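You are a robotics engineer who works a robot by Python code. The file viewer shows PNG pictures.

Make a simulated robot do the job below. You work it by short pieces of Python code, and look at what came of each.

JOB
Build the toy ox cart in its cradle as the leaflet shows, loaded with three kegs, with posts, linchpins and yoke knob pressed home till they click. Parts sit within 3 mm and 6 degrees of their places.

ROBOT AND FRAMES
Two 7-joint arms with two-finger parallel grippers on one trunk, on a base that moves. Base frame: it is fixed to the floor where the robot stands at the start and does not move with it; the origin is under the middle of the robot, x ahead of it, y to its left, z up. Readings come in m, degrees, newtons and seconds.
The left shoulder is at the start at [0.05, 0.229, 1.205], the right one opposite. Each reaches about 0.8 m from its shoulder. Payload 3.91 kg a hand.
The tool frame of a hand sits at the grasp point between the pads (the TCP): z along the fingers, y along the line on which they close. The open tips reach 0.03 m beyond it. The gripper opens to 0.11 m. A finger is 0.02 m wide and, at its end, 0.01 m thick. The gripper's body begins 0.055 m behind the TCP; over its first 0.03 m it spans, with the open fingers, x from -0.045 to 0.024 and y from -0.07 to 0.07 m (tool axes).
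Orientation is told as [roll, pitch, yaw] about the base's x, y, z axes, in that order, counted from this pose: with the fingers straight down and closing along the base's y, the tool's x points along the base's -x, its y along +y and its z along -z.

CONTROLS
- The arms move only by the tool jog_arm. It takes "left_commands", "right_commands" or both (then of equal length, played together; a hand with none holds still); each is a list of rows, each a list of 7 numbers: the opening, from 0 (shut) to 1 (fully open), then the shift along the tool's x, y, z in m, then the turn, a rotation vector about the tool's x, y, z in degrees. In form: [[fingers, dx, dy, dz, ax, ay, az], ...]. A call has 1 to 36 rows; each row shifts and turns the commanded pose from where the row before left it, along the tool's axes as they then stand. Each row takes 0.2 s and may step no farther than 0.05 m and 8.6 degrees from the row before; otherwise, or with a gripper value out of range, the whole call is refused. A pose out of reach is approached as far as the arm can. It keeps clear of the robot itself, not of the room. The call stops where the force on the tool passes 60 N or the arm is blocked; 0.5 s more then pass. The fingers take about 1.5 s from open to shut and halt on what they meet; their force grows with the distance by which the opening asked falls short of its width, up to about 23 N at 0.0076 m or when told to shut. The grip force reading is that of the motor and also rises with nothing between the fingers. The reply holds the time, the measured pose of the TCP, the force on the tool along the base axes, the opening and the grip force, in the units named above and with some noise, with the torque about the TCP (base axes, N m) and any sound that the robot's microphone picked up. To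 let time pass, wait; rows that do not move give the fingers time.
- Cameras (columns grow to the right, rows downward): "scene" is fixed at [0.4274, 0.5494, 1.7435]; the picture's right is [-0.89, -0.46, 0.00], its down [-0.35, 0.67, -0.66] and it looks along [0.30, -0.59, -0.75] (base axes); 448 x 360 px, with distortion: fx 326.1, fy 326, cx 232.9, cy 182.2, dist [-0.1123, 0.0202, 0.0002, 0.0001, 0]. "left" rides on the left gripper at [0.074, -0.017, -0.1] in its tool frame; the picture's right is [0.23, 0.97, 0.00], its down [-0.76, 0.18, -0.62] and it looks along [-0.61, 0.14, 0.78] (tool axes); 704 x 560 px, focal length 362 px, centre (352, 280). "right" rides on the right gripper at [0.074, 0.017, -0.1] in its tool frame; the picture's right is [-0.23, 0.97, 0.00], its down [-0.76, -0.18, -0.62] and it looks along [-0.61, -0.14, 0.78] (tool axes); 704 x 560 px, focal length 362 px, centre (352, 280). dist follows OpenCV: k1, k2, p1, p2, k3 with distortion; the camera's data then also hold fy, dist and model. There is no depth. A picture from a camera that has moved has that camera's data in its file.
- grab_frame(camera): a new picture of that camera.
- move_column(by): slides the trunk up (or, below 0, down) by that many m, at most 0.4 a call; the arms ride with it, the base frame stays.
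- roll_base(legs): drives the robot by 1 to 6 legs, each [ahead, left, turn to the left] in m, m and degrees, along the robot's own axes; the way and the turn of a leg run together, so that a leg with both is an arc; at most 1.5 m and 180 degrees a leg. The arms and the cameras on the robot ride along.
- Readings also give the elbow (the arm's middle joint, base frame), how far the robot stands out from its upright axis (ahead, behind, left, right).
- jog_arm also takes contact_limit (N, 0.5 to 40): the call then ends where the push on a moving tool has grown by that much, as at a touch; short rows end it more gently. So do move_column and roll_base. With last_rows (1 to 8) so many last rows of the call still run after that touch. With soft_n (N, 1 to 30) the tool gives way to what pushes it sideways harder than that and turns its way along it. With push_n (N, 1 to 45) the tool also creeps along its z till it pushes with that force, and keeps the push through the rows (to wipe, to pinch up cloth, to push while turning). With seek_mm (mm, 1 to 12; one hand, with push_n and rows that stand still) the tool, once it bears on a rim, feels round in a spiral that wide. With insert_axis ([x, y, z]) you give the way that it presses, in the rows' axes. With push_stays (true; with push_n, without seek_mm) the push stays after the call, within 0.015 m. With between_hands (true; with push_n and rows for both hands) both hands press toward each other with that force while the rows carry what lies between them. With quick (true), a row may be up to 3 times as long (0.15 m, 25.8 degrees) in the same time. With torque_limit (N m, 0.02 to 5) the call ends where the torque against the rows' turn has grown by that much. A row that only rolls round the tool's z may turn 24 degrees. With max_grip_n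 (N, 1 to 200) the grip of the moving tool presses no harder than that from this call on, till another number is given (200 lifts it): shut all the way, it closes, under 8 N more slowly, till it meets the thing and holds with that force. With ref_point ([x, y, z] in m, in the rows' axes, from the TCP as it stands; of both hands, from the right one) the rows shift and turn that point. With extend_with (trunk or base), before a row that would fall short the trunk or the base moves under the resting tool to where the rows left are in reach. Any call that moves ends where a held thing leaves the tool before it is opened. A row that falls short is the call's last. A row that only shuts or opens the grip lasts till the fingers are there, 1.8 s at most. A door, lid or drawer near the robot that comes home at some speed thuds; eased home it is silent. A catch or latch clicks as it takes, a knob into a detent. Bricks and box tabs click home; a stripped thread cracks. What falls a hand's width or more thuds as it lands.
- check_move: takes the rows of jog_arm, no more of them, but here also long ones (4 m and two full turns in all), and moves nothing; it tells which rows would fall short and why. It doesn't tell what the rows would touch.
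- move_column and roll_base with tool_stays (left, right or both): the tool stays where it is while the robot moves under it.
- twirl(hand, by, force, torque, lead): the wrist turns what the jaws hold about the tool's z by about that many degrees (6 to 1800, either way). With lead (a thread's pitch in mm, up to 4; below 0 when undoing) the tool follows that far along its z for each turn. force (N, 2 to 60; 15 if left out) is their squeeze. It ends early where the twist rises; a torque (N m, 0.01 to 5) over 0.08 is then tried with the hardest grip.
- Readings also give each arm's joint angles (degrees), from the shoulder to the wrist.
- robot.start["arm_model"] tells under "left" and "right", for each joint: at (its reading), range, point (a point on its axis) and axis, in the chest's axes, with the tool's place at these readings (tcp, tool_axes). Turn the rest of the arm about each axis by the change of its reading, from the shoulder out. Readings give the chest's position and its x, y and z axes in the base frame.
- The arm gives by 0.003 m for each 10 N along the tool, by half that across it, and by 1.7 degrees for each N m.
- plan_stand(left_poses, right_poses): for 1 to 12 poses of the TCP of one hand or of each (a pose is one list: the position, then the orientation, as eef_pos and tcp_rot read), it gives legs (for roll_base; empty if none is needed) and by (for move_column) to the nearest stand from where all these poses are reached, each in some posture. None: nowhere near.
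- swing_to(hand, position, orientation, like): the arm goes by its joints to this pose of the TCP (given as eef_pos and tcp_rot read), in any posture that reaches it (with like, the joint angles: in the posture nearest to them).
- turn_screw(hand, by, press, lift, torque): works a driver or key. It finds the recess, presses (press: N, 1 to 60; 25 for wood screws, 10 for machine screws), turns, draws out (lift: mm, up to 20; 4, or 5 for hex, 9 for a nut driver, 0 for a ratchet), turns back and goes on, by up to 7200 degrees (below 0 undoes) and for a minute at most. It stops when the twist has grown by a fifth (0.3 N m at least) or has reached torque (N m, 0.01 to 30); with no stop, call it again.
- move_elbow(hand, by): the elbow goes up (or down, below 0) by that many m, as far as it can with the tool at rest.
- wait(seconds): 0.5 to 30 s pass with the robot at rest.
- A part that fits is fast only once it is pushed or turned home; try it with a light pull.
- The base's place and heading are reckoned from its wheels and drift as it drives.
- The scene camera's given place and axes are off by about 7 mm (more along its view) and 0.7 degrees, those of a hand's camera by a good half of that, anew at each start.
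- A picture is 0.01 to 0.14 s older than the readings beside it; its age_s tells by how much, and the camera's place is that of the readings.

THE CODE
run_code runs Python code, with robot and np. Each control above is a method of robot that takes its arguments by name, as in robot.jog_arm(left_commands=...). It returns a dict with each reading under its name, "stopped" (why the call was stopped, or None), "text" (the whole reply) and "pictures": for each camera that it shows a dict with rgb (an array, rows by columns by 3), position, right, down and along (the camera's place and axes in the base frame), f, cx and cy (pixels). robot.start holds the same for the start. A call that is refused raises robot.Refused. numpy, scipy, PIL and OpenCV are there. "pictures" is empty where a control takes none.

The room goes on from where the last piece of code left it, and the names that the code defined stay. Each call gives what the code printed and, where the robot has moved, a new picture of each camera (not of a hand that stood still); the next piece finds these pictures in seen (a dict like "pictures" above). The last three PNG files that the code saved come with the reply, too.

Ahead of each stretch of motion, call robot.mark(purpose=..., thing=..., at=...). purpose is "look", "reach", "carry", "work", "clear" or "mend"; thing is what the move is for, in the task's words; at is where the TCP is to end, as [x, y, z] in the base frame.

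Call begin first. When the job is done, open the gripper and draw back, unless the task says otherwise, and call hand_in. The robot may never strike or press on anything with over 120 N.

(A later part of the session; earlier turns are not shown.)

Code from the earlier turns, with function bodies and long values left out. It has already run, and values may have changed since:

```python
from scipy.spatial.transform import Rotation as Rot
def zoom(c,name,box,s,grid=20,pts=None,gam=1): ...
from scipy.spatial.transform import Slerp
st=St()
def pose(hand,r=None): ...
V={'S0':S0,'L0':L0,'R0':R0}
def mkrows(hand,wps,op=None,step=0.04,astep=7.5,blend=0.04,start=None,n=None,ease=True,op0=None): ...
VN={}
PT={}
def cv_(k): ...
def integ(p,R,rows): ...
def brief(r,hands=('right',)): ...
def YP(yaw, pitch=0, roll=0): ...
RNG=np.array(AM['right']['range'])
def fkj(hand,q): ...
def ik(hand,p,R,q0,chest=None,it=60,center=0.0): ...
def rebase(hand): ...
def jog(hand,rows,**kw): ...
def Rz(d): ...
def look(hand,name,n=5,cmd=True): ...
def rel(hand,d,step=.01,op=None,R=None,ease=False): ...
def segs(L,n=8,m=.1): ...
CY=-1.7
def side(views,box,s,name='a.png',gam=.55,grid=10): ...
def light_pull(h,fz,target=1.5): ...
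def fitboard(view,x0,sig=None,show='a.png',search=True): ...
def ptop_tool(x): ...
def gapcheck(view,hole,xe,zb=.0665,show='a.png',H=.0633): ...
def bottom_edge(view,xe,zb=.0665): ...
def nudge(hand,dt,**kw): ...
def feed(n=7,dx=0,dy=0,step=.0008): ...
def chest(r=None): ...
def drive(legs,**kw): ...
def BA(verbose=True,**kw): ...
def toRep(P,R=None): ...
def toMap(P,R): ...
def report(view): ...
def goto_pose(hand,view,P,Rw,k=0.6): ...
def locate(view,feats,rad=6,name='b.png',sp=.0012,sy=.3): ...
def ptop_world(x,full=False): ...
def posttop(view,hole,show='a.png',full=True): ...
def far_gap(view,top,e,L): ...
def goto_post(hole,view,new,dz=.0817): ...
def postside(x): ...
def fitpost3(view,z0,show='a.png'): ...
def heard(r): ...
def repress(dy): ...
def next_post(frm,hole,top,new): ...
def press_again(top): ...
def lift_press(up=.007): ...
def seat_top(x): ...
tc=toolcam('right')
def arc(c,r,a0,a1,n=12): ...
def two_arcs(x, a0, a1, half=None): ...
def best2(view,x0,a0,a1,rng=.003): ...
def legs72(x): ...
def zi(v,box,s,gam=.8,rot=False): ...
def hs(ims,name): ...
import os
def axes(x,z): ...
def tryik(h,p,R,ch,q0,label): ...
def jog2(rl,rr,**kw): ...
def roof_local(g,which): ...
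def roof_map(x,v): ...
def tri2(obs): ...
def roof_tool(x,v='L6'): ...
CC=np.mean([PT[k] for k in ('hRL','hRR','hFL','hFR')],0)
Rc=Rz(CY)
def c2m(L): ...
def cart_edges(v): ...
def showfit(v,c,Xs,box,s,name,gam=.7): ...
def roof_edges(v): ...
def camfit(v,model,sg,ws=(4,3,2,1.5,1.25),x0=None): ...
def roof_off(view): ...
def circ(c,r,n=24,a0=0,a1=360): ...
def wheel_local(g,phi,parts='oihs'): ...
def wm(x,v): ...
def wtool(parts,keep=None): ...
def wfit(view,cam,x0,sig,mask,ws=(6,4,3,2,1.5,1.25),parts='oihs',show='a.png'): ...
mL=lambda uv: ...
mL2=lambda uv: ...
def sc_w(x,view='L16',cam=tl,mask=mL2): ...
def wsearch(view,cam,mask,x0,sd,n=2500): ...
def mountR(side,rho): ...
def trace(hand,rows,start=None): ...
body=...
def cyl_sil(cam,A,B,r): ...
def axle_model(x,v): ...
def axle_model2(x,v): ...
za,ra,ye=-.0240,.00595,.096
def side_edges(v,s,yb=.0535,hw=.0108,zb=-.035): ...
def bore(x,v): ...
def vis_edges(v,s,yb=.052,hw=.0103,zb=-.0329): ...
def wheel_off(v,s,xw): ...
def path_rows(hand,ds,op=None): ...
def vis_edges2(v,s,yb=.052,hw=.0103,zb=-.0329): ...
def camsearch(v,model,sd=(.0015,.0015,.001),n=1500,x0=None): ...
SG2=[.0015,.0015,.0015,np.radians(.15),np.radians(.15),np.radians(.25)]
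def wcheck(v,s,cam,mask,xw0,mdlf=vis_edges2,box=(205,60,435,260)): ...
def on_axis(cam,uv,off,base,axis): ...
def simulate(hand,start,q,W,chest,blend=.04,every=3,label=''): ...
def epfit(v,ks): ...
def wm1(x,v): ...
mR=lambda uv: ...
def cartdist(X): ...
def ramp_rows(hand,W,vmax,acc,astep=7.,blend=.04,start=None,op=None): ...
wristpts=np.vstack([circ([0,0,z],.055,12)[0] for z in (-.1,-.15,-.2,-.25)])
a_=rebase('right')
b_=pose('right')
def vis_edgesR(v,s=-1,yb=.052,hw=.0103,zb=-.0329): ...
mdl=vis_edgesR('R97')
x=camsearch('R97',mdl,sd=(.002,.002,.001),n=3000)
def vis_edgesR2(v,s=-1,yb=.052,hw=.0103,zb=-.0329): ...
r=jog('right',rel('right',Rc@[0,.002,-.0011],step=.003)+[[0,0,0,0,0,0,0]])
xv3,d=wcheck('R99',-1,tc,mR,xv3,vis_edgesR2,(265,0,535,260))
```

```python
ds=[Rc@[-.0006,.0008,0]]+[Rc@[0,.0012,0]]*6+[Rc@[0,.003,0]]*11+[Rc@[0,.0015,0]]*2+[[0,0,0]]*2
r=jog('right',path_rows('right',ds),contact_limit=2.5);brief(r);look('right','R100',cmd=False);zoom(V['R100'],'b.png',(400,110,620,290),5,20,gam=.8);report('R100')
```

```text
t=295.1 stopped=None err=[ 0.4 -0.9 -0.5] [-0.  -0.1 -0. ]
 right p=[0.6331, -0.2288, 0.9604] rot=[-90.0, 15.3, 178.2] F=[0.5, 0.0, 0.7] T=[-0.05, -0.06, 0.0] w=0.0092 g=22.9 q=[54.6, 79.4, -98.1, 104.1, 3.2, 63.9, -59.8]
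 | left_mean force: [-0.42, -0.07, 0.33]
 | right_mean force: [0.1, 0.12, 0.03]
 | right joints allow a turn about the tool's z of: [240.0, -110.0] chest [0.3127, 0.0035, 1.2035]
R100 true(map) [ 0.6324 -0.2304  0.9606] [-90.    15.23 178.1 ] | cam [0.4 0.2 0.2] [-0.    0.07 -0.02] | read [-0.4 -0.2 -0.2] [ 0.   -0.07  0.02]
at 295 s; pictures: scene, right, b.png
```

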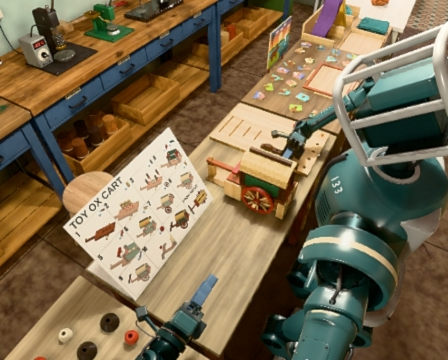

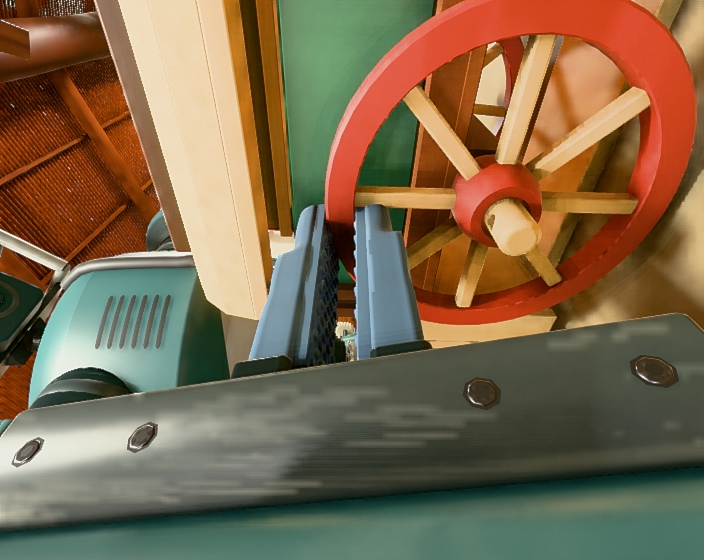

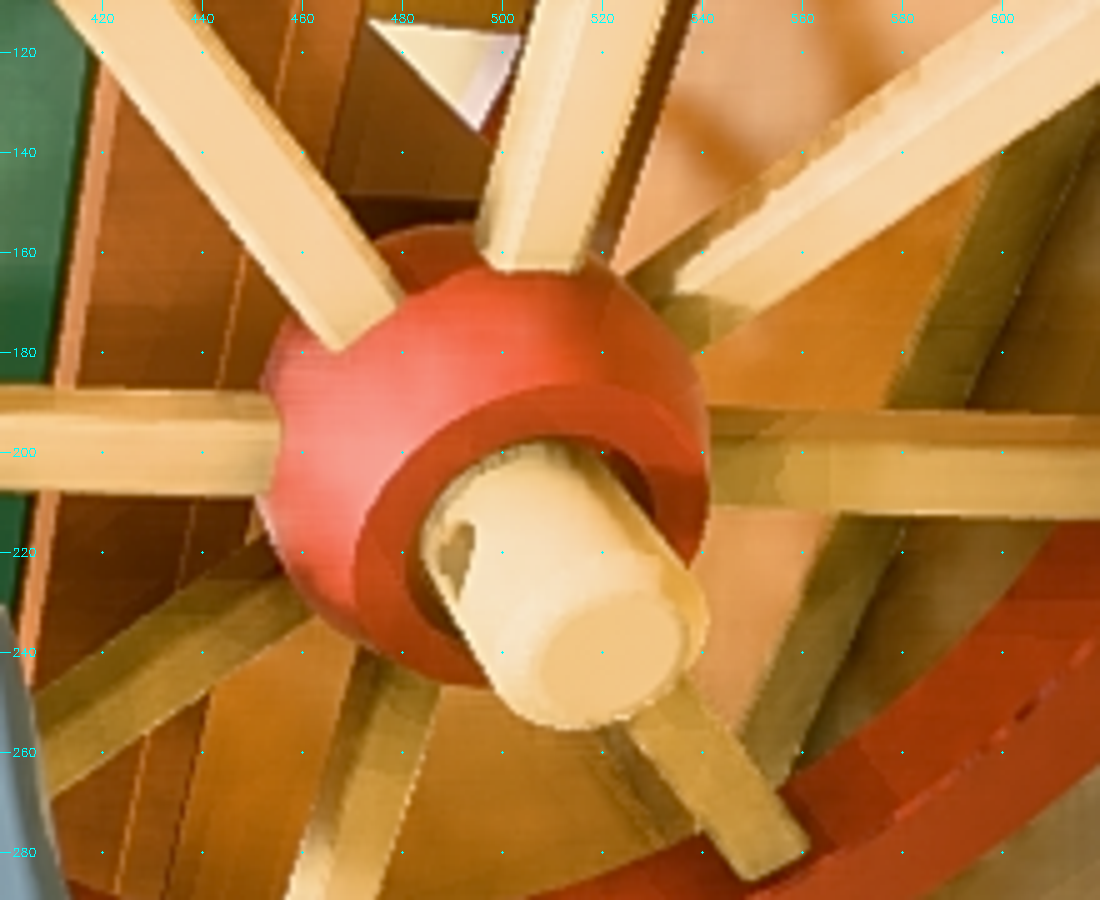

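```python
base=np.array([xv3[0],xv3[1],0]);print('end',on_axis(tc,(521.5,240),np.zeros(3),base,np.array([0,0,1.])),'hub face',xv3[2]-.008)
c0=st.cmd['right'];rows=path_rows('right',[Rc@[0,.0009,0]]*3+[[0,0,0]]*3);r=jog('right',rows);st.cmd['right']=integ(*c0,rows);brief(r);look('right','R101',cmd=False);side(['R100','R101'],(460,175,550,270),7,'b.png',gam=.8)
```

```text
end (np.float64(-0.004568557363325781), array([-1.7,  1.1])) hub face 0.009091643333219084
t=296.4 stopped=None err=[ 0.1 -1.   0.5] [-0.  -0.  -0.1]
 right p=[0.6339, -0.2263, 0.9613] rot=[-90.0, 15.3, 178.2] F=[0.3, 0.0, -0.2] T=[-0.02, 0.03, 0.0] w=0.0092 g=23.1 q=[54.6, 79.2, -98.0, 104.5, 3.2, 63.4, -59.8]
 | left_mean force: [0.05, 0.02, 0.0]
 | right_mean force: [0.67, -0.1, -0.5]
 | right joints allow a turn about the tool's z of: [240.0, -110.0] chest [0.3127, 0.0035, 1.2035]
at 296 s; pictures: scene, right, b.png
```

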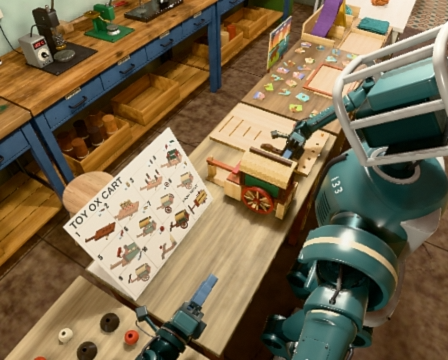

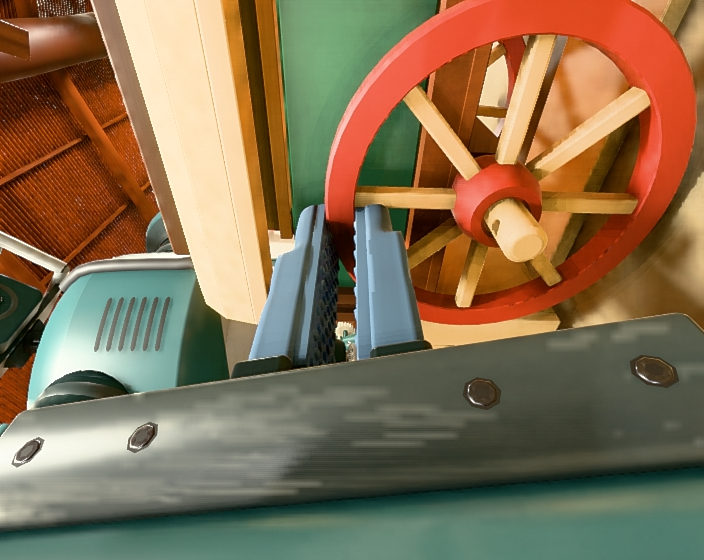

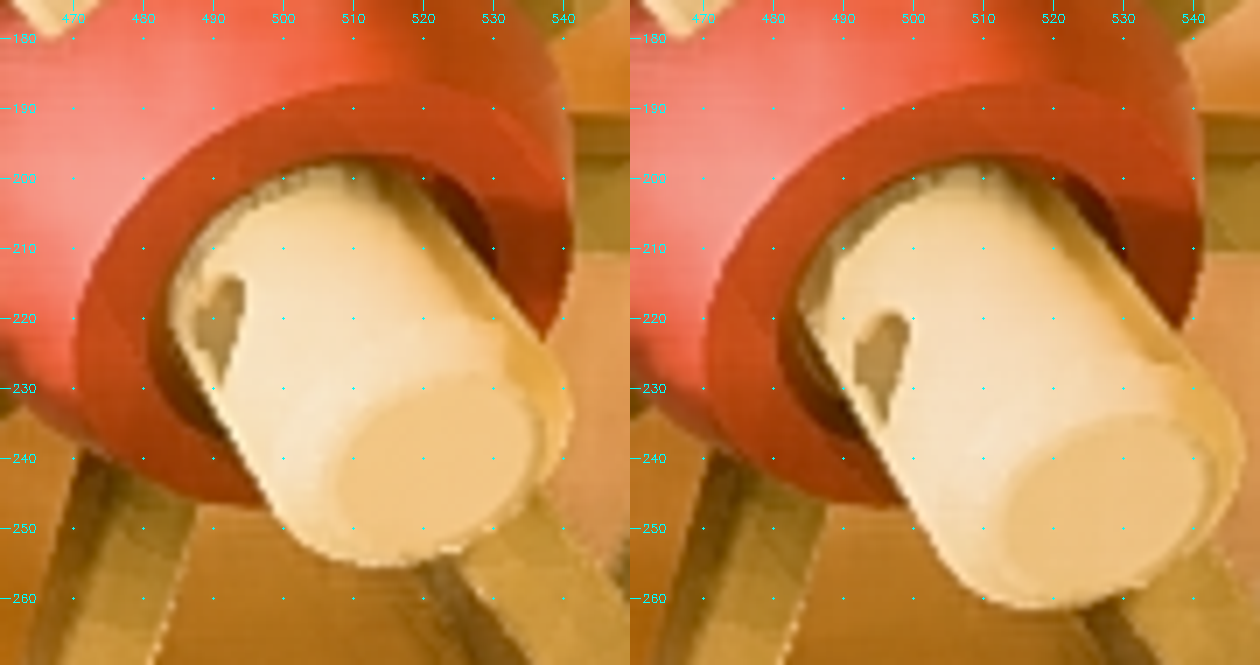

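```python
c0=st.cmd['right'];rows=path_rows('right',[Rc@[0,.0009,0]]*2+[[0,0,0]]*3);r=jog('right',rows);st.cmd['right']=integ(*c0,rows);brief(r);look('right','R102',cmd=False);side(['R101','R102'],(460,175,550,270),7,'b.png',gam=.8)
hs([zi('R70',(15,70,95,140),8),zi('R71',(85,225,155,290),8)],'a.png');os.remove('tmp.png')
zoom(V['L2'],'c.png',(222,190,262,235),14,0)
```

```text
t=297.5 stopped=None err=[ 0.2 -1.3  1.5] [-0.2 -0.  -0. ]
 right p=[0.6342, -0.2247, 0.9625] rot=[-89.8, 15.1, 178.3] F=[-0.4, -1.7, -0.7] T=[-0.1, -0.01, 0.0] w=0.0093 g=23.2 q=[54.7, 79.3, -97.9, 104.9, 3.1, 62.9, -59.6]
 | left_mean force: [-0.06, -0.36, -0.04]
 | right_mean force: [0.08, -1.3, -1.05]
 | right joints allow a turn about the tool's z of: [240.0, -110.0] chest [0.3128, 0.0033, 1.2035]
at 298 s; pictures: scene, b.png, a.png, c.png
```

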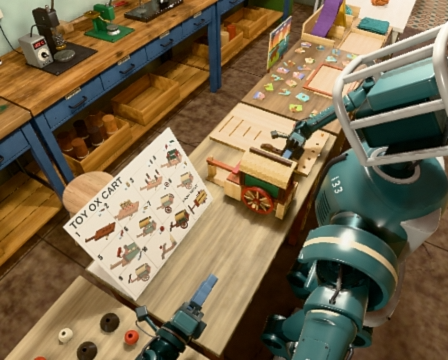

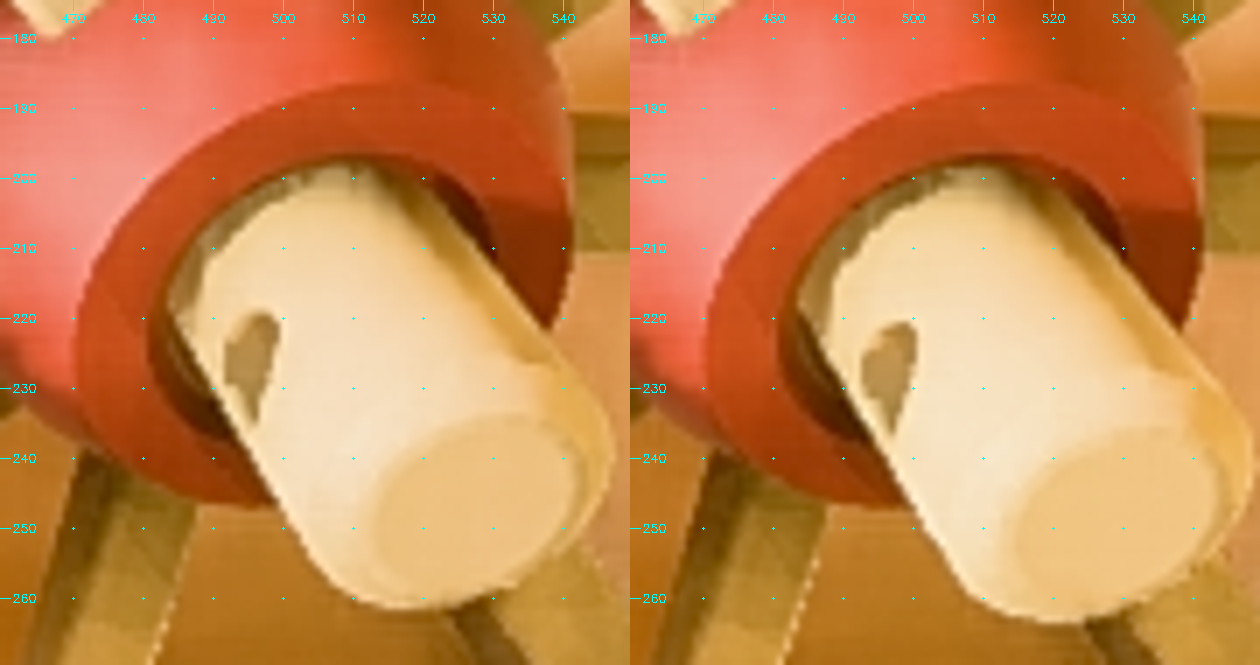

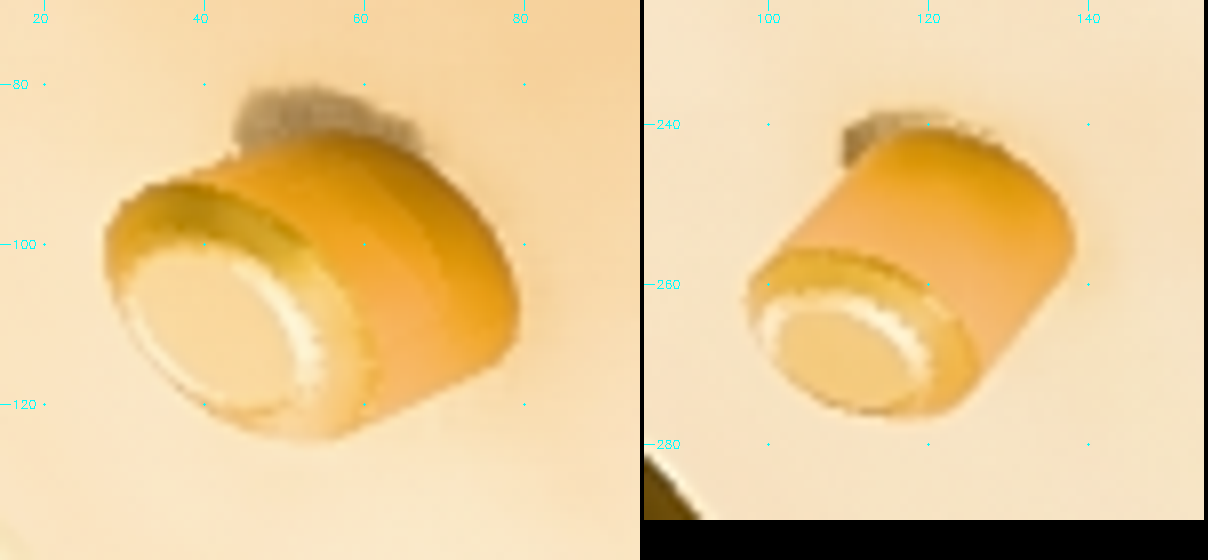

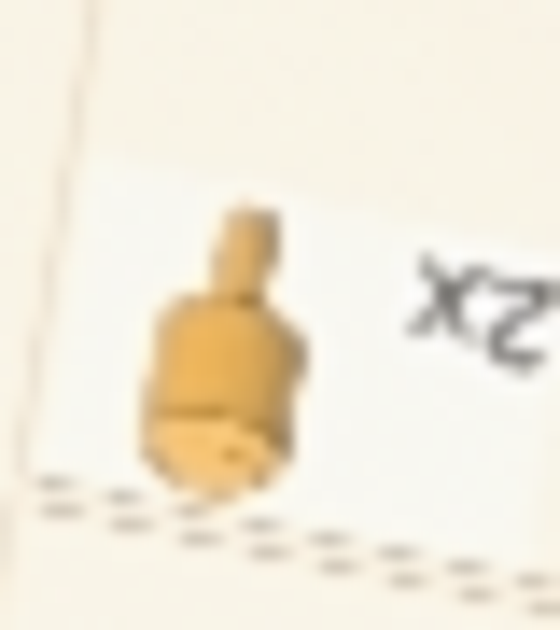

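```python
TH=15
def pin_pose(Ptop,yaw,dz=0):
    # pin head top at Ptop; it sits at tool (-0.002, ., z) with the tips 8.3 mm below the top on the pin's axis
    Rw=YP(yaw,-TH);q=np.array(Ptop)-[0,0,.0083];return q-Rw@[-.002,0,.0302]+[0,0,dz],Rw
P,Rw=pin_pose(PT['pin2'],90+CY,.016);tg,Rt=toRep(P,Rw);print(tg,Rt.round(2))
c0=st.cmd['right'];o=.118
rows0=[[o,-.0008,0,-.0005,0,0,0],[o,-.001,0,0,0,0,0]]+[[o,0,0,-d_,0,0,0] for d_ in (.004,.007,.009)];s=integ(*c0,rows0);st.open['right']=o
W=[(s[0]+[0,-.05,.035],s[1]),([tg[0],-.50,1.02],Slerp([0,1],Rot.from_matrix([s[1],Rt]))(.85).as_matrix()),(tg+[0,0,.04],Rt),(tg,Rt)]
rows=rows0+mkrows('right',W,start=s,blend=[.03,.05,.025],op=lambda u:float(np.interp(u,[1,2],[o,.2])));print(len(rows),robot.check_move(right_commands=rows)['text'])
q=np.array(st.last['right_joint angles'])
for i,(p_,R_) in enumerate(trace('right',rows)):
    q,e,pts=ik('right',p_,R_,q);B=np.vstack([body,wristpts])@R_.T+p_
    if i%2==0 or i==len(rows)-1: print(p_.round(3),'zmin %.3f cart %.3f'%(B[:,2].min(),cartdist(B)),q.round(0),'%.3f'%e,pts[3].round(2))
s2=trace('right',rows)[-1];Pa,Ra=pin_pose(PT['axR']+[0,0,.013],90+CY,.02)
_=simulate('right',s2,q,[(s2[0]+[0,0,.06],Rt),(Pa+[0,-.02,.03],Ra),(Pa,Ra)],None)
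```

```text
[ 0.6283 -0.5568  0.9156] [[-0.03 -1.    0.01]
 [-0.97  0.03  0.26]
 [-0.26  0.   -0.97]]
25 every row is in reach
[ 0.633 -0.224  0.961] zmin 0.882 cart 0.049 [ 55.  79. -98. 105.   3.  63. -60.] 0.000 [ 0.43 -0.53  1.15]
[ 0.632 -0.228  0.961] zmin 0.882 cart 0.052 [ 54.  79. -98. 104.   3.  64. -60.] 0.000 [ 0.42 -0.53  1.16]
[ 0.631 -0.244  0.961] zmin 0.882 cart 0.067 [ 54.  80. -98. 102.   3.  67. -60.] 0.000 [ 0.42 -0.53  1.16]
[ 0.631 -0.295  0.992] zmin 0.916 cart 0.120 [ 58.  88. -97. 101.   1.  73. -52.] 0.000 [ 0.39 -0.53  1.18]
[ 0.631 -0.33   1.   ] zmin 0.937 cart 0.164 [ 59.  95. -95. 103.  -1.  68. -38.] 0.000 [ 0.35 -0.54  1.21]
[ 0.63  -0.359  1.003] zmin 0.951 cart 0.190 [ 59. 101. -92. 105.  -6.  63. -23.] 0.000 [ 0.33 -0.53  1.22]
[ 0.63  -0.388  1.007] zmin 0.965 cart 0.206 [ 57. 106. -87. 107. -13.  59.  -6.] 0.000 [ 0.31 -0.53  1.24]
[ 0.629 -0.417  1.01 ] zmin 0.983 cart 0.222 [ 53. 110. -80. 107. -22.  57.  12.] 0.000 [ 0.3  -0.52  1.26]
[ 0.629 -0.446  1.014] zmin 1.003 cart 0.240 [ 47. 111. -71. 106. -31.  57.  30.] 0.000 [ 0.3  -0.52  1.27]
[ 0.629 -0.475  1.015] zmin 1.022 cart 0.262 [ 40. 112. -62. 104. -40.  59.  47.] 0.000 [ 0.31 -0.52  1.29]
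[ 0.628 -0.508  1.005] zmin 1.029 cart 0.288 [ 32. 110. -55.  99. -49.  64.  62.] 0.000 [ 0.32 -0.52  1.29]
[ 0.628 -0.55   0.961] zmin 1.004 cart 0.310 [ 24. 102. -48.  90. -60.  69.  73.] 0.000 [ 0.35 -0.53  1.26]
[ 0.628 -0.557  0.916] zmin 0.962 cart 0.304 [ 22.  97. -49.  86. -64.  67.  74.] 0.000 [ 0.37 -0.54  1.23]
 [ 0.628 -0.557  0.939] [ 23. 100. -48.  87. -63.  69.  74.] e 0.000 elbow [ 0.36 -0.53  1.24] roof dist 0.245
 [ 0.634 -0.465  0.983] [ 24. 105. -42. 107. -66.  68.  93.] e 0.000 elbow [ 0.35 -0.53  1.27] roof dist 0.245
 [ 0.641 -0.348  0.993] [ 22.  93. -30. 123. -78.  74. 121.] e 0.000 elbow [ 0.38 -0.54  1.22] roof dist 0.235
 [ 0.646 -0.243  0.983] [ 30.  66. -31. 130. -96.  92. 144.] e 0.000 elbow [ 0.44 -0.51  1.1 ] roof dist 0.144
 [ 0.646 -0.235  0.971] [ 30.  65. -32. 130. -98.  92. 144.] e 0.000 elbow [ 0.45 -0.5   1.09] roof dist 0.130
at 298 s; pictures: scene
```

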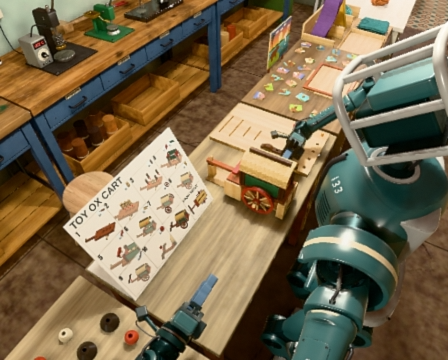

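```python
sA,qA=_
P1,R1=pin_pose(PT['pin1'],-150,.0)
sB,qB=simulate('right',sA,qA,[(sA[0]+[0,-.04,.04],sA[1]),([.58,-.5,1.0],YP(-175,-TH)),(P1+[0,0,.04],R1),(P1,R1)],None,every=4,label='pin1')
PL,RL=pin_pose(PT['axL']+[0,0,.013],-90+CY,.02)
sC,qC=simulate('right',sB,qB,[(P1+[0,0,.1],R1),([.62,-.27,1.14],YP(-110,-TH)),([PL[0],PL[1]+.025,1.14],RL),(PL+[0,.01,.03],RL),(PL-[0,0,.02],RL)],None,every=3,label='pinL')
```

```text
pin1 [ 0.646 -0.251  0.987] [ 30.  68. -29. 130. -94.  92. 142.] e 0.000 elbow [ 0.44 -0.51  1.1 ] roof dist 0.153
pin1 [ 0.629 -0.335  1.008] [ 22.  86. -22. 123. -78.  89. 101.] e 0.000 elbow [ 0.39 -0.53  1.18] roof dist 0.228
pin1 [ 0.609 -0.401  1.005] [ 19.  97. -26. 117. -74.  88.  60.] e 0.000 elbow [ 0.37 -0.53  1.24] roof dist 0.245
pin1 [ 0.59  -0.467  1.001] [ 19. 105. -34. 113. -76.  86.  23.] e 0.000 elbow [ 0.36 -0.53  1.27] roof dist 0.245
pin1 [ 0.578 -0.525  0.965] [ 19. 106. -42. 109. -85.  79. -10.] e 0.000 elbow [ 0.35 -0.53  1.28] roof dist 0.245
pin1 [ 0.576 -0.542  0.9  ] [ 15. 100. -47. 104. -93.  71. -19.] e 0.000 elbow [ 0.37 -0.53  1.25] roof dist 0.245
pinL [ 0.576 -0.542  0.923] [ 16. 103. -46. 106. -91.  73. -20.] e 0.000 elbow [ 0.36 -0.53  1.26] roof dist 0.245
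pinL [ 0.583 -0.498  1.023] [ 21. 111. -35. 116. -83.  84. -21.] e 0.000 elbow [ 0.34 -0.52  1.3 ] roof dist 0.245
pinL [ 0.6   -0.393  1.077] [ -6.  99.  14. 128. -82. 105. -13.] e 0.000 elbow [ 0.39 -0.53  1.25] roof dist 0.245
pinL [ 0.617 -0.288  1.13 ] [-20. 127.  34. 130. -61.  89. -14.] e 0.000 elbow [ 0.45 -0.47  1.38] roof dist 0.245
pinL [ 0.633 -0.171  1.14 ] [-34. 147.  54. 124. -53.  84.  -9.] e 0.000 elbow [ 0.52 -0.38  1.42] roof dist 0.245
pinL [ 0.647 -0.053  1.14 ] [-66. 147.  89. 112. -65. 103.   6.] e 0.118 elbow [ 0.61 -0.38  1.31] roof dist 0.217
pinL [ 0.652 -0.031  1.038] [-66. 147.  75. 115. -74.  87.   8.] e 0.172 elbow [ 0.61 -0.38  1.31] roof dist 0.202
pinL [ 0.652 -0.045  0.951] [-66. 147.  63. 117. -83.  76.  10.] e 0.203 elbow [ 0.61 -0.38  1.3 ] roof dist 0.142
at 298 s; pictures: none, as the robot has not moved
```

```python
def sim(start,q,W,blend=.04):
    rows=mkrows('right',W,start=start,blend=blend);tr=trace('right',rows,start);em=0;cl=1;mg=999
    for p_,R_ in tr:
        q,e,pts=ik('right',p_,R_,q);el,wr=pts[3],pts[5];em=max(em,e)
        seg=el+np.linspace(0,1,12)[:,None]*(wr-el);dd=np.maximum(np.abs(seg-[.649,-.14,.96])-[.085,.051,.104],0);cl=min(cl,np.linalg.norm(dd,axis=1).min());mg=min(mg,(q-RNG[:,0]).min(),(RNG[:,1]-q).min())
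    return tr[-1],q,em,cl,mg,len(rows),el
def raise_elbow(s,q,dz):
    q=np.array(q,float);z0=ik('right',*s,q)[2][3][2]
    for i in range(200):
        P_,R_,pts,J=fkj('right',q);n=np.linalg.svd(J)[2][-1];g=(fkj('right',q+n*.1)[2][3][2]-pts[3][2]);q=q+np.sign(g*dz)*n*1.;q,e,pts=ik('right',*s,q)
        if abs(pts[3][2]-z0)>=abs(dz): break
    return q
def seq(order,yA,yB,dz=0,verbose=False):
    s=integ(*st.cmd['right'],rows0);q=ik('right',*s,st.last['right_joint angles'])[0];log=[]
    if dz: q=raise_elbow(s,q,dz)
    def go(W,lab,blend=.04):
        nonlocal s,q
        s,q,em,cl,mg,n,el=sim(s,q,W,blend);log.append((lab,q.round(0),em,cl,mg,n,el.round(2)))
    first=True
    for (pin,sd),y in zip(order,(yA,yB)):
        P_,R_=pin_pose(PT[pin],y);half=Slerp([0,1],Rot.from_matrix([s[1],R_]))
        if first: go([(s[0]+[0,-.05,.035],s[1]),([P_[0],-.50,1.02],half(.85).as_matrix()),(P_+[0,0,.04],R_),(P_,R_)],pin)
        elif s[0][1]>-.1: go([(s[0]+[0,.015,.06],s[1]),([s[0][0],-.025,1.14],s[1]),([.63,-.27,1.14],half(.6).as_matrix()),(P_+[0,0,.08],R_),(P_,R_)],pin)
        else: go([(s[0]+[0,-.03,.04],s[1]),([P_[0],-.5,1.0],half(.85).as_matrix()),(P_+[0,0,.04],R_),(P_,R_)],pin)
        first=False
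        Pa,Ra=pin_pose(PT['axR' if sd<0 else 'axL']+[0,0,.013],-90*sd+CY);half=Slerp([0,1],Rot.from_matrix([s[1],Ra]))
        if sd<0: go([(s[0]+[0,0,.07],s[1]),(Pa+[0,-.02,.05],Ra),(Pa,Ra)],'axR')
        else: go([(s[0]+[0,0,.1],s[1]),([.62,-.27,1.14],half(.7).as_matrix()),([Pa[0],Pa[1]+.025,1.14],Ra),(Pa+[0,.01,.05],Ra),(Pa,Ra)],'axL')
    if verbose:
        for l in log: print('   ',l[0],l[1],'e %.3f cl %.3f mg %.0f n %d'%l[2:6],l[6])
    return max(l[2] for l in log),min(l[3] for l in log),min(l[4] for l in log),sum(l[5] for l in log),s,q
for order,yA,yB,dz in (([('pin2',1),('pin1',-1)],-135,-200,0),([('pin2',1),('pin1',-1)],-90,-180,0),([('pin2',-1),('pin1',1)],-180,-150,0),([('pin2',-1),('pin1',1)],-270,-150,.05),([('pin2',-1),('pin1',1)],-200,-180,.04)):
    print(order,yA,yB,dz);o_=seq(order,yA,yB,dz,True)
```

```text
[('pin2', 1), ('pin1', -1)] -135 -200 0
    pin2 [  66.   88.  -88.   97. -102.   81.  -33.] e 0.000 cl 0.262 mg 15 n 17 [ 0.39 -0.53  1.19]
    axL [  93.   15. -105.  111.  -91.   90.    8.] e 0.006 cl 0.093 mg 0 n 22 [ 0.67 -0.29  1.21]
    pin1 [  98.   97. -119.   94.  -88.   83.   16.] e 0.000 cl 0.114 mg 3 n 24 [ 0.34 -0.54  1.19]
    axR [  98.   73. -114.  130.  -90.   63.  146.] e 0.000 cl 0.117 mg 14 n 14 [ 0.47 -0.52  1.21]
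[('pin2', 1), ('pin1', -1)] -90 -180 0
    pin2 [  68.   95.  -92.  108. -111.   71.  -70.] e 0.000 cl 0.262 mg 14 n 20 [ 0.36 -0.54  1.21]
    axL [  92.   15. -105.  111.  -91.   91.    8.] e 0.003 cl 0.092 mg 0 n 22 [ 0.67 -0.29  1.21]
    pin1 [  94.   96. -116.   97.  -93.   84.    2.] e 0.000 cl 0.112 mg 2 n 23 [ 0.35 -0.54  1.19]
    axR [  96.   73. -111.  130.  -90.   64.  146.] e 0.000 cl 0.117 mg 14 n 16 [ 0.47 -0.52  1.21]
[('pin2', -1), ('pin1', 1)] -180 -150 0
    pin2 [ 62.  85. -82.  86. -91.  85.   1.] e 0.000 cl 0.261 mg 17 n 17 [ 0.4  -0.53  1.19]
    axR [ 67.  74. -79. 130. -94.  72. 145.] e 0.000 cl 0.117 mg 14 n 16 [ 0.46 -0.52  1.17]
    pin1 [ 62.  97. -87. 104. -99.  79. -20.] e 0.000 cl 0.139 mg 14 n 20 [ 0.35 -0.54  1.21]
    axL [  93.   15. -105.  111.  -91.   90.    8.] e 0.013 cl 0.093 mg 0 n 22 [ 0.67 -0.29  1.21]
[('pin2', -1), ('pin1', 1)] -270 -150 0.05
    pin2 [  79.   94. -102.   84.  -71.   70.   73.] e 0.000 cl 0.261 mg 0 n 20 [ 0.36 -0.54  1.2 ]
    axR [ 81.  74. -95. 130. -92.  68. 146.] e 0.000 cl 0.117 mg 14 n 12 [ 0.46 -0.52  1.19]
    pin1 [  78.   97. -102.  104. -100.   81.  -21.] e 0.000 cl 0.139 mg 14 n 20 [ 0.34 -0.54  1.2 ]
    axL [  93.   15. -105.  111.  -91.   90.    8.] e 0.006 cl 0.093 mg 0 n 22 [ 0.67 -0.29  1.21]
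[('pin2', -1), ('pin1', 1)] -200 -180 0.04
    pin2 [ 103.   85. -127.   83.  -81.   81.   15.] e 0.000 cl 0.261 mg 0 n 17 [ 0.41 -0.53  1.2 ]
    axR [ 106.   72. -123.  130.  -89.   61.  146.] e 0.000 cl 0.117 mg 14 n 14 [ 0.47 -0.52  1.22]
    pin1 [ 109.   97. -128.   97.  -95.   86.    1.] e 0.000 cl 0.139 mg 11 n 16 [ 0.34 -0.54  1.18]
    axL [ 101.   12. -114.  111.  -85.   81.    8.] e 0.000 cl 0.102 mg 2 n 23 [ 0.67 -0.27  1.25]
at 298 s; pictures: none, as the robot has not moved
```

```python
P,Rw=pin_pose(PT['pin2'],-180,.015);tg,Rt=toRep(P,Rw);tg=tg+[0,-.0005,0];print(tg)
c0=st.cmd['right'];s=integ(*c0,rows0)
W=[(s[0]+[0,-.05,.035],s[1]),([tg[0],-.50,1.02],Slerp([0,1],Rot.from_matrix([s[1],Rt]))(.85).as_matrix()),(tg+[0,0,.04],Rt),(tg,Rt)]
robot.mark(purpose='clear',thing='wheel',at=list(s[0]))
rows1=mkrows('right',W,start=s,blend=[.03,.05,.025],op=lambda u:float(np.interp(u,[1,2],[o,.2])),step=.035);print(robot.check_move(right_commands=rows0+rows1)['text'])
r=jog('right',rows0);brief(r);print(heard(r));look('right','R103',cmd=False)
```

```text
[ 0.6383 -0.5475  0.9146]
every row is in reach
t=298.9 stopped=None err=[ 0.2 -0.3  1.1] [ 0.3  0.1 -0.2]
 right p=[0.632, -0.2445, 0.9622] rot=[-90.3, 15.0, 178.1] F=[-0.6, -0.3, -0.4] T=[0.03, 0.0, 0.01] w=0.0133 g=0.5 q=[54.0, 80.6, -97.7, 102.5, 3.1, 66.9, -59.6]
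 | right joints allow a turn about the tool's z of: [240.0, -110.0] chest [0.3127, 0.0034, 1.2035]
at 299 s; pictures: scene, right
```

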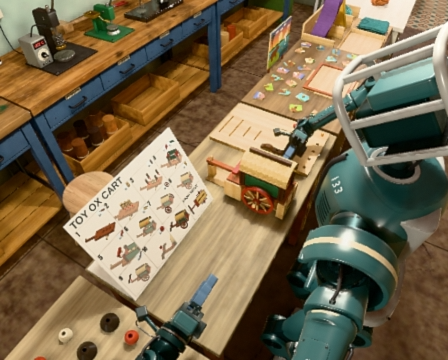

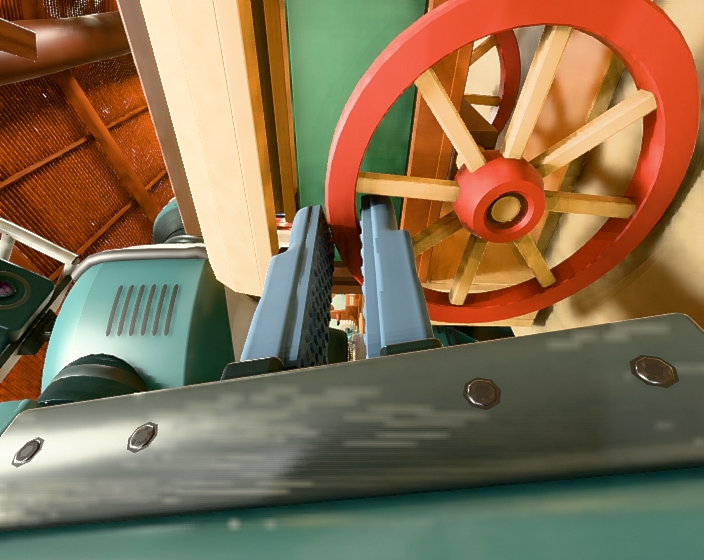

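```python
xv4=wsearch('R103',tc,mR,[3,52,19,0,0,27],[1.5,1,2,2,2,2.5],n=4000)
Rw_=Rot.from_rotvec([xv4[3],xv4[4],0]).as_matrix()@np.diag([-1,1,-1.])
for a in (225,270):
    u=np.array([np.cos(np.radians(a+xv4[6])),np.sin(np.radians(a+xv4[6])),0])
    print(a,[((xv4[:3]+Rw_@(u*r_+[0,0,-.002]))*1e3).round(1).tolist() for r_ in (.034,.037,.04,.0475)])
print('rim',[((xv4[:3]+Rw_@[0,-r_,0])*1e3).round(1).tolist() for r_ in (.0475,.0575)]);zoom(V['R103'],'b.png',(270,150,470,350),5,20)
```

```text
score -5.15
R103 rim-top centre mm [ 3.9  52.66 16.52] tilt [ 0.8  -0.38] phi 25.55 R [57.47 47.51] sd [0.13 0.09 0.26]
225 [[15.2, 20.6, 18.1], [16.2, 17.7, 18.1], [17.2, 14.9, 18.1], [19.7, 7.8, 18.0]]
270 [[-10.8, 22.0, 18.0], [-12.1, 19.3, 17.9], [-13.4, 16.5, 17.9], [-16.6, 9.8, 17.8]]
rim [[3.9, 5.2, 15.9], [3.9, -4.8, 15.7]]
at 299 s; pictures: a.png, b.png
```

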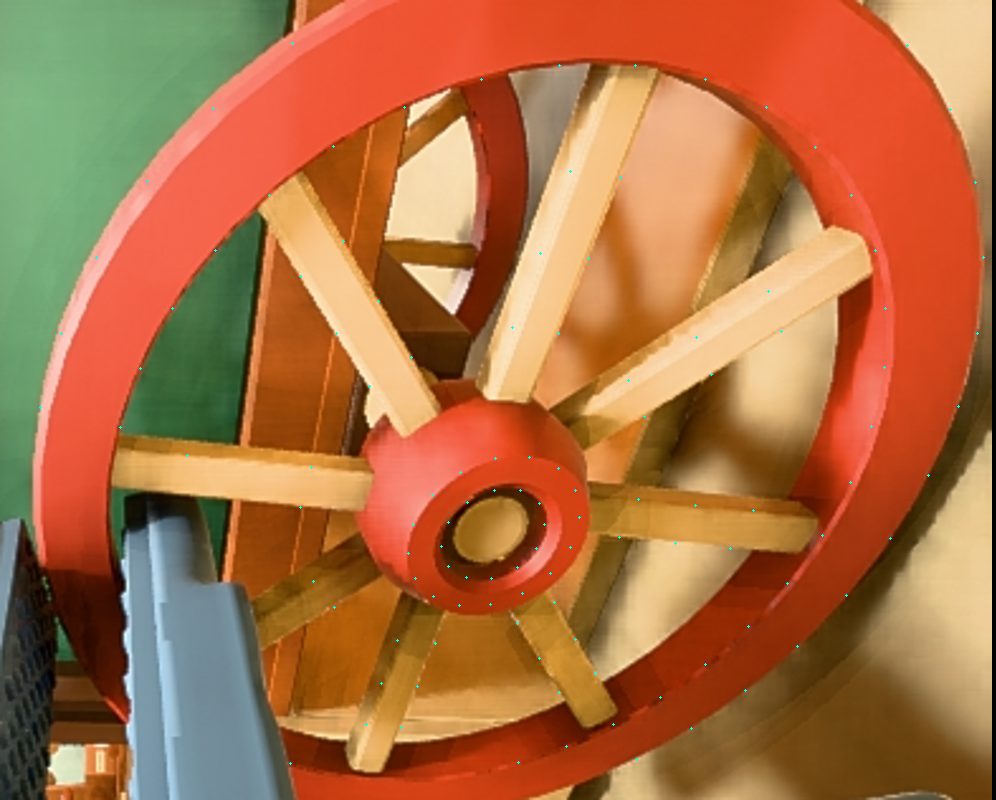

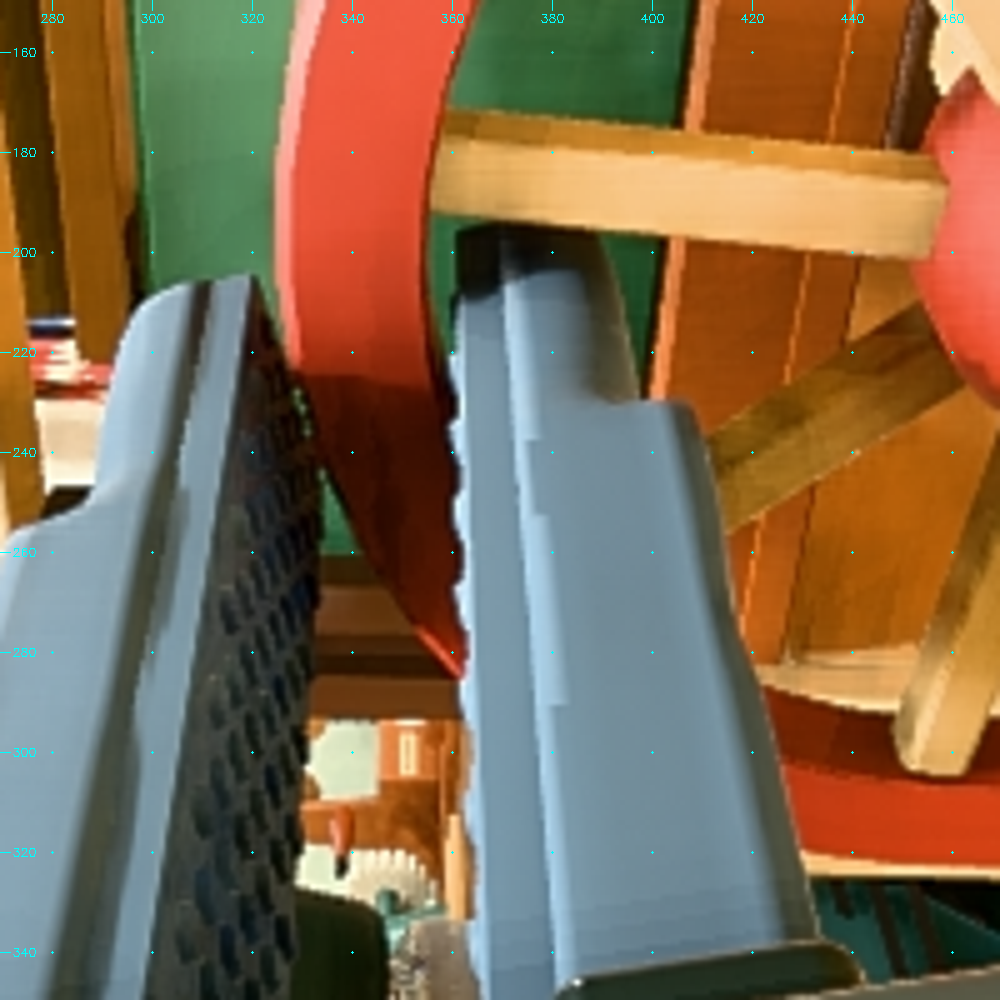

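```python
robot.mark(purpose='mend',thing='wheel',at=[.634,-.2245,.961])
rows=[[o,0,0,d_,0,0,0] for d_ in (.003,.005,.005,.004,.002,.0012)]+[[o,0,0,0,0,0,0]]*2
r=jog('right',rows);brief(r);look('right','R104',cmd=False)
xv4=wsearch('R104',tc,mR,np.r_[xv4[:3]*1e3,0,0,xv4[6]],[1,1,2,2,2,1.5],n=2000);side(['R102','R104'],(460,165,560,270),7,'b.png',gam=.8)
```

```text
t=300.6 stopped=None err=[-0.3 -1.2  0.6] [ 0.3  0.2 -0.1]
 right p=[0.6331, -0.2242, 0.9612] rot=[-90.3, 15.0, 178.1] F=[-0.2, 0.1, -0.8] T=[0.01, -0.01, 0.01] w=0.0133 g=0.2 q=[53.6, 79.2, -97.3, 104.7, 3.3, 63.3, -59.9]
 | left_mean force: [-0.04, 0.2, -0.16]
 | right_mean force: [0.16, 0.26, -0.17]
 | right joints allow a turn about the tool's z of: [240.0, -110.0] chest [0.3127, 0.0035, 1.2035]
score -3.5
R104 rim-top centre mm [ 3.07 52.39 16.58] tilt [0.77 1.05] phi 28.89 R [57.5  47.51] sd [0.12 0.09 0.24]
at 301 s; pictures: scene, right, a.png, b.png
```

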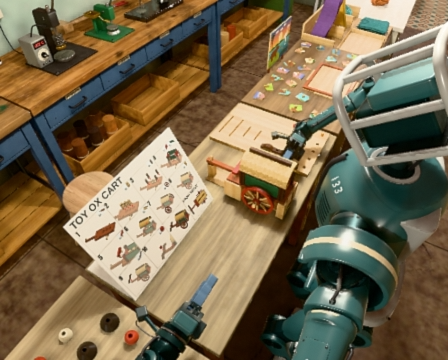

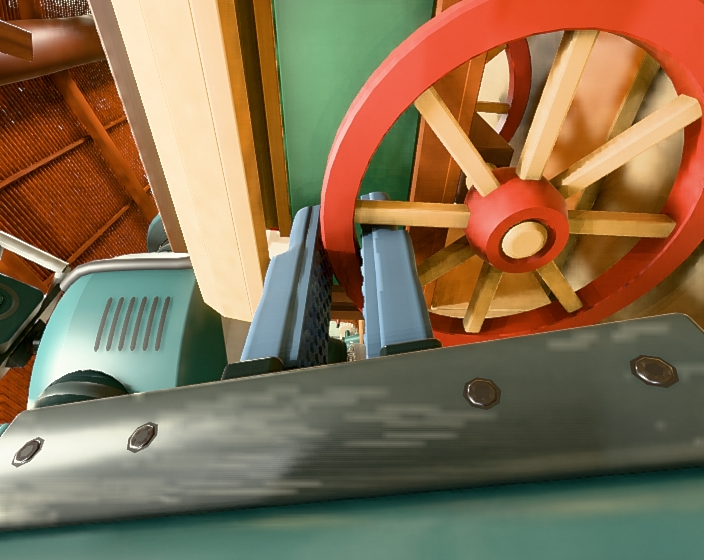

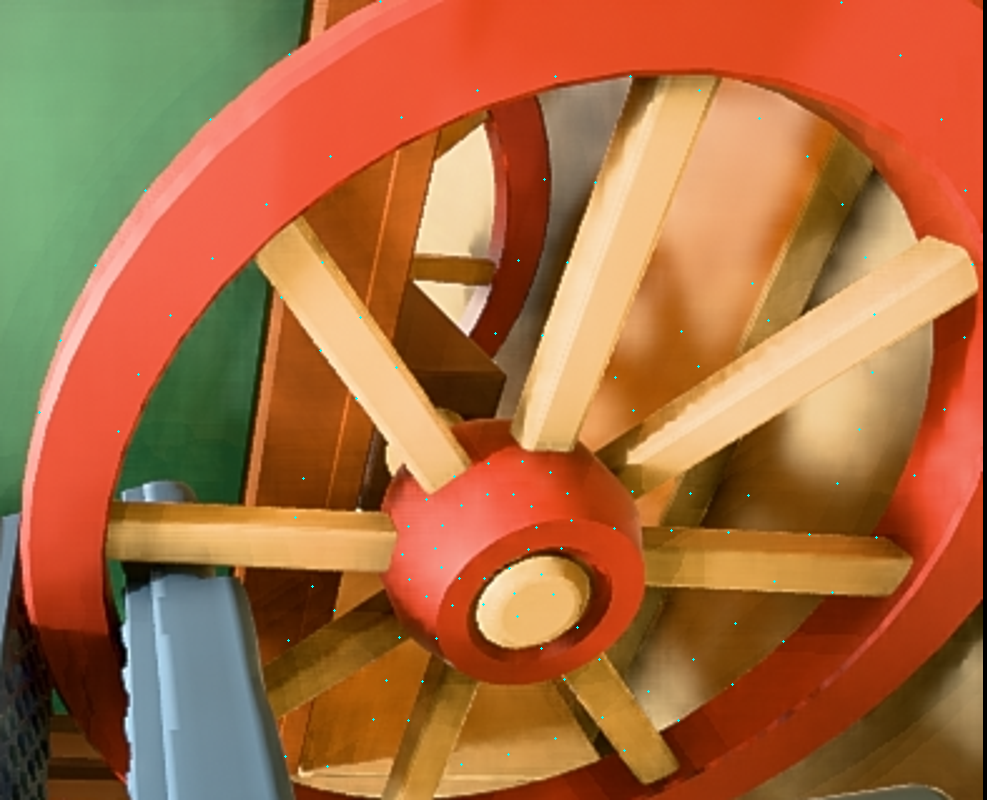

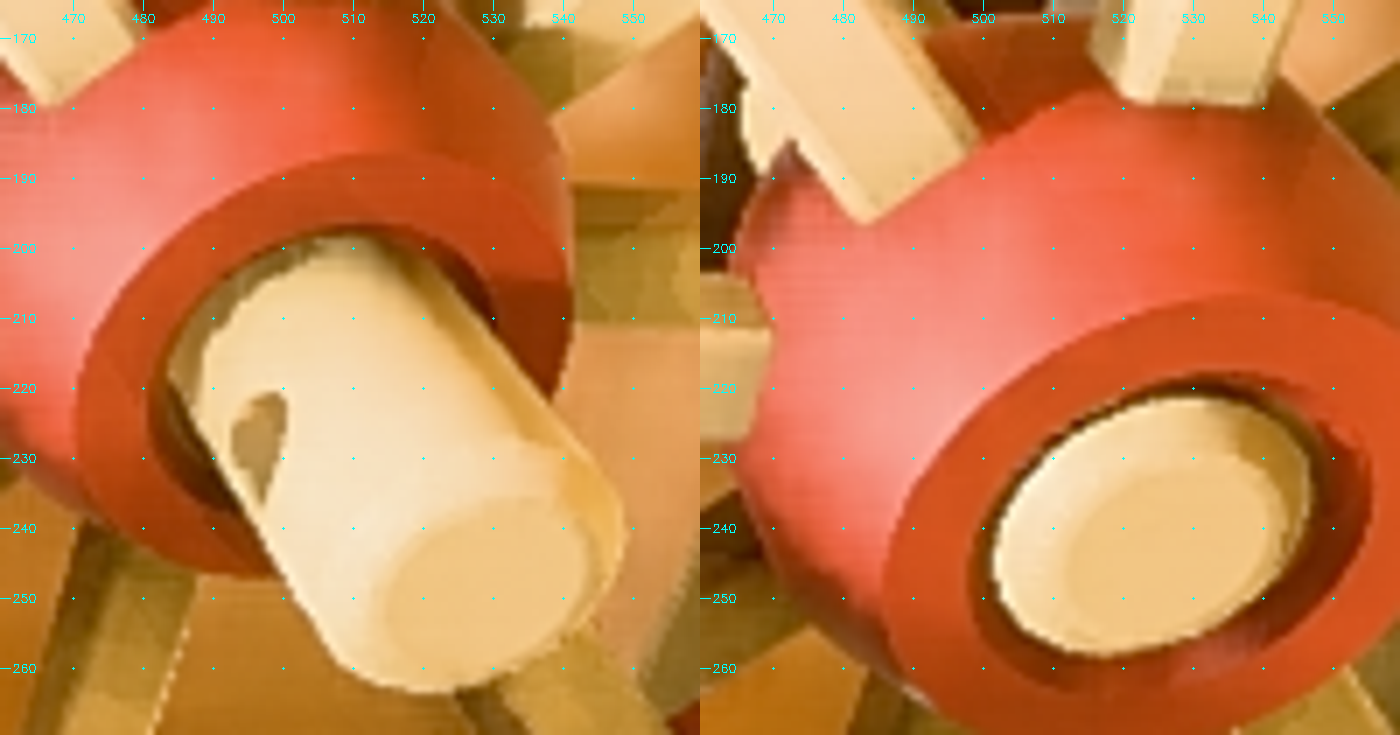

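```python
mR2=lambda uv:((uv[:,0]<430)&(uv[:,1]>190)&(uv[:,0]>270))|(uv[:,1]>312)|(uv[:,0]>700)|(uv[:,1]<3)
xv4=wsearch('R104',tc,mR2,[3.3,52.5,1,0,0,26],[1,1,1.5,1.5,1.5,1.5],n=4000)
def gaps(x,op_):
    Rw_=Rot.from_rotvec([x[3],x[4],0]).as_matrix()@np.diag([-1,1,-1.]);h=op_/2;c_=x[:3]*1e3
    yi=[c_[1]-np.sqrt(47.2**2-(e-c_[0])**2) for e in (-10,10)];yo=c_[1]-57.5
    out=[]
    for a in (225,270):
        t=np.radians(a+x[6]);u=np.array([-np.cos(t),np.sin(t)]);k=(h+10-c_[1])/u[1];xs=c_[0]+k*u[0];out.append(abs(xs)-3/abs(u[1])-10)
    print('gap inner pad edges %.1f %.1f, outer pad %.1f, spokes +x %.1f -x %.1f'%(h-yi[0],h-yi[1],yo+h,*out))
gaps(xv4,13.3)
```

```text
score -5.7
R104 rim-top centre mm [ 4.35 52.39 -0.11] tilt [-0.5   0.35] phi 28.85 R [57.51 47.48] sd [0.13 0.08 0.22]
gap inner pad edges -0.8 1.1, outer pad 1.5, spokes +x 1.6 -x 1.9
at 301 s; pictures: a.png
```

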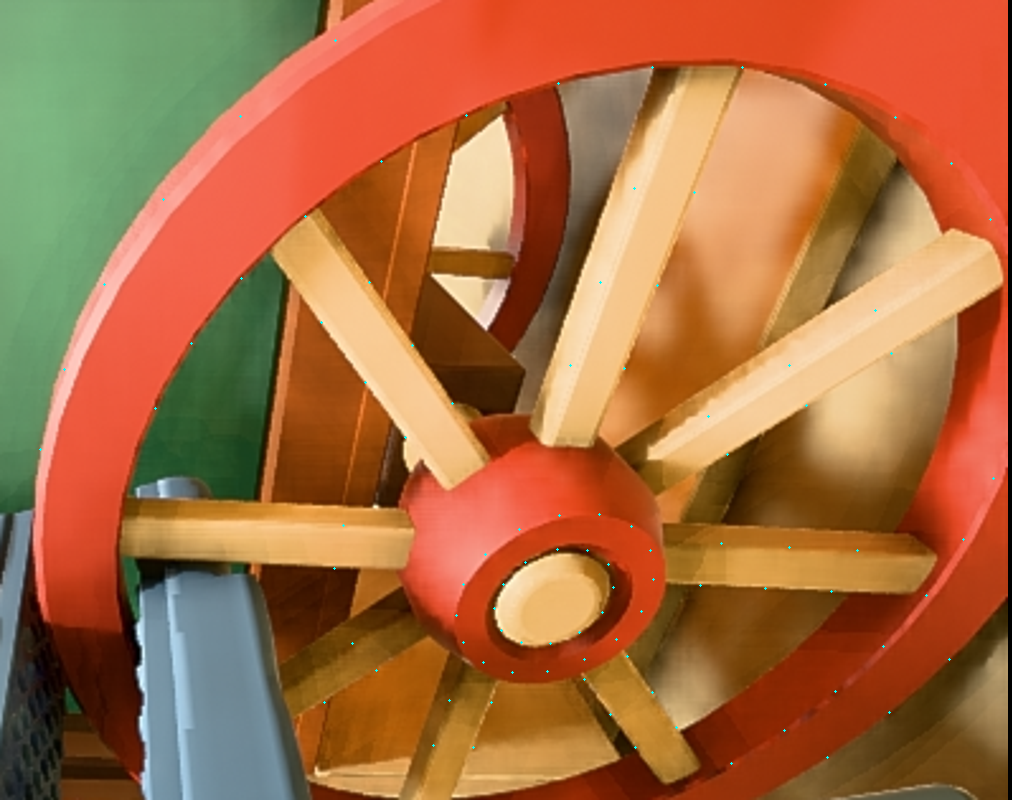

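```python
th=np.radians(-6.9);piv=np.array([0,.0166]);Rm=np.array([[np.cos(th),-np.sin(th)],[np.sin(th),np.cos(th)]]);sh=piv-Rm@piv+Rm@[0,.0009];print(sh)
rows=[[o,sh[0]/2,sh[1]/2,0,0,0,-3.45],[o,sh[0]/2,sh[1]/2,-.001,0,0,-3.45],[o,0,0,-.004,0,0,0]]
r=jog('right',rows);brief(r);look('right','R105',cmd=False)
xv4=wsearch('R105',tc,mR2,[0,52,4,0,0,22],[1,1,2.5,1.5,1.5,2],n=4000);gaps(xv4,13.3)
```

```text
[-0.0019  0.001 ]
t=301.5 stopped=None err=[-0.1 -0.4  2.3] [ 0.2  0.3 -0.1]
 right p=[0.6307, -0.228, 0.9607] rot=[-90.1, 21.7, 178.1] F=[0.7, -0.7, -0.4] T=[0.02, 0.01, 0.0] w=0.0133 g=0.1 q=[52.4, 79.6, -96.3, 104.4, 3.0, 63.9, -66.8]
 | right joints allow a turn about the tool's z of: [250.0, -110.0] chest [0.3126, 0.0035, 1.2035]
score -5.45
R105 rim-top centre mm [ 0.46 51.62  2.35] tilt [0.28 0.33] phi 21.90 R [57.54 47.46] sd [0.13 0.09 0.24]
gap inner pad edges 1.1 1.3, outer pad 0.8, spokes +x 2.1 -x 0.4
at 302 s; pictures: scene, right, a.png
```

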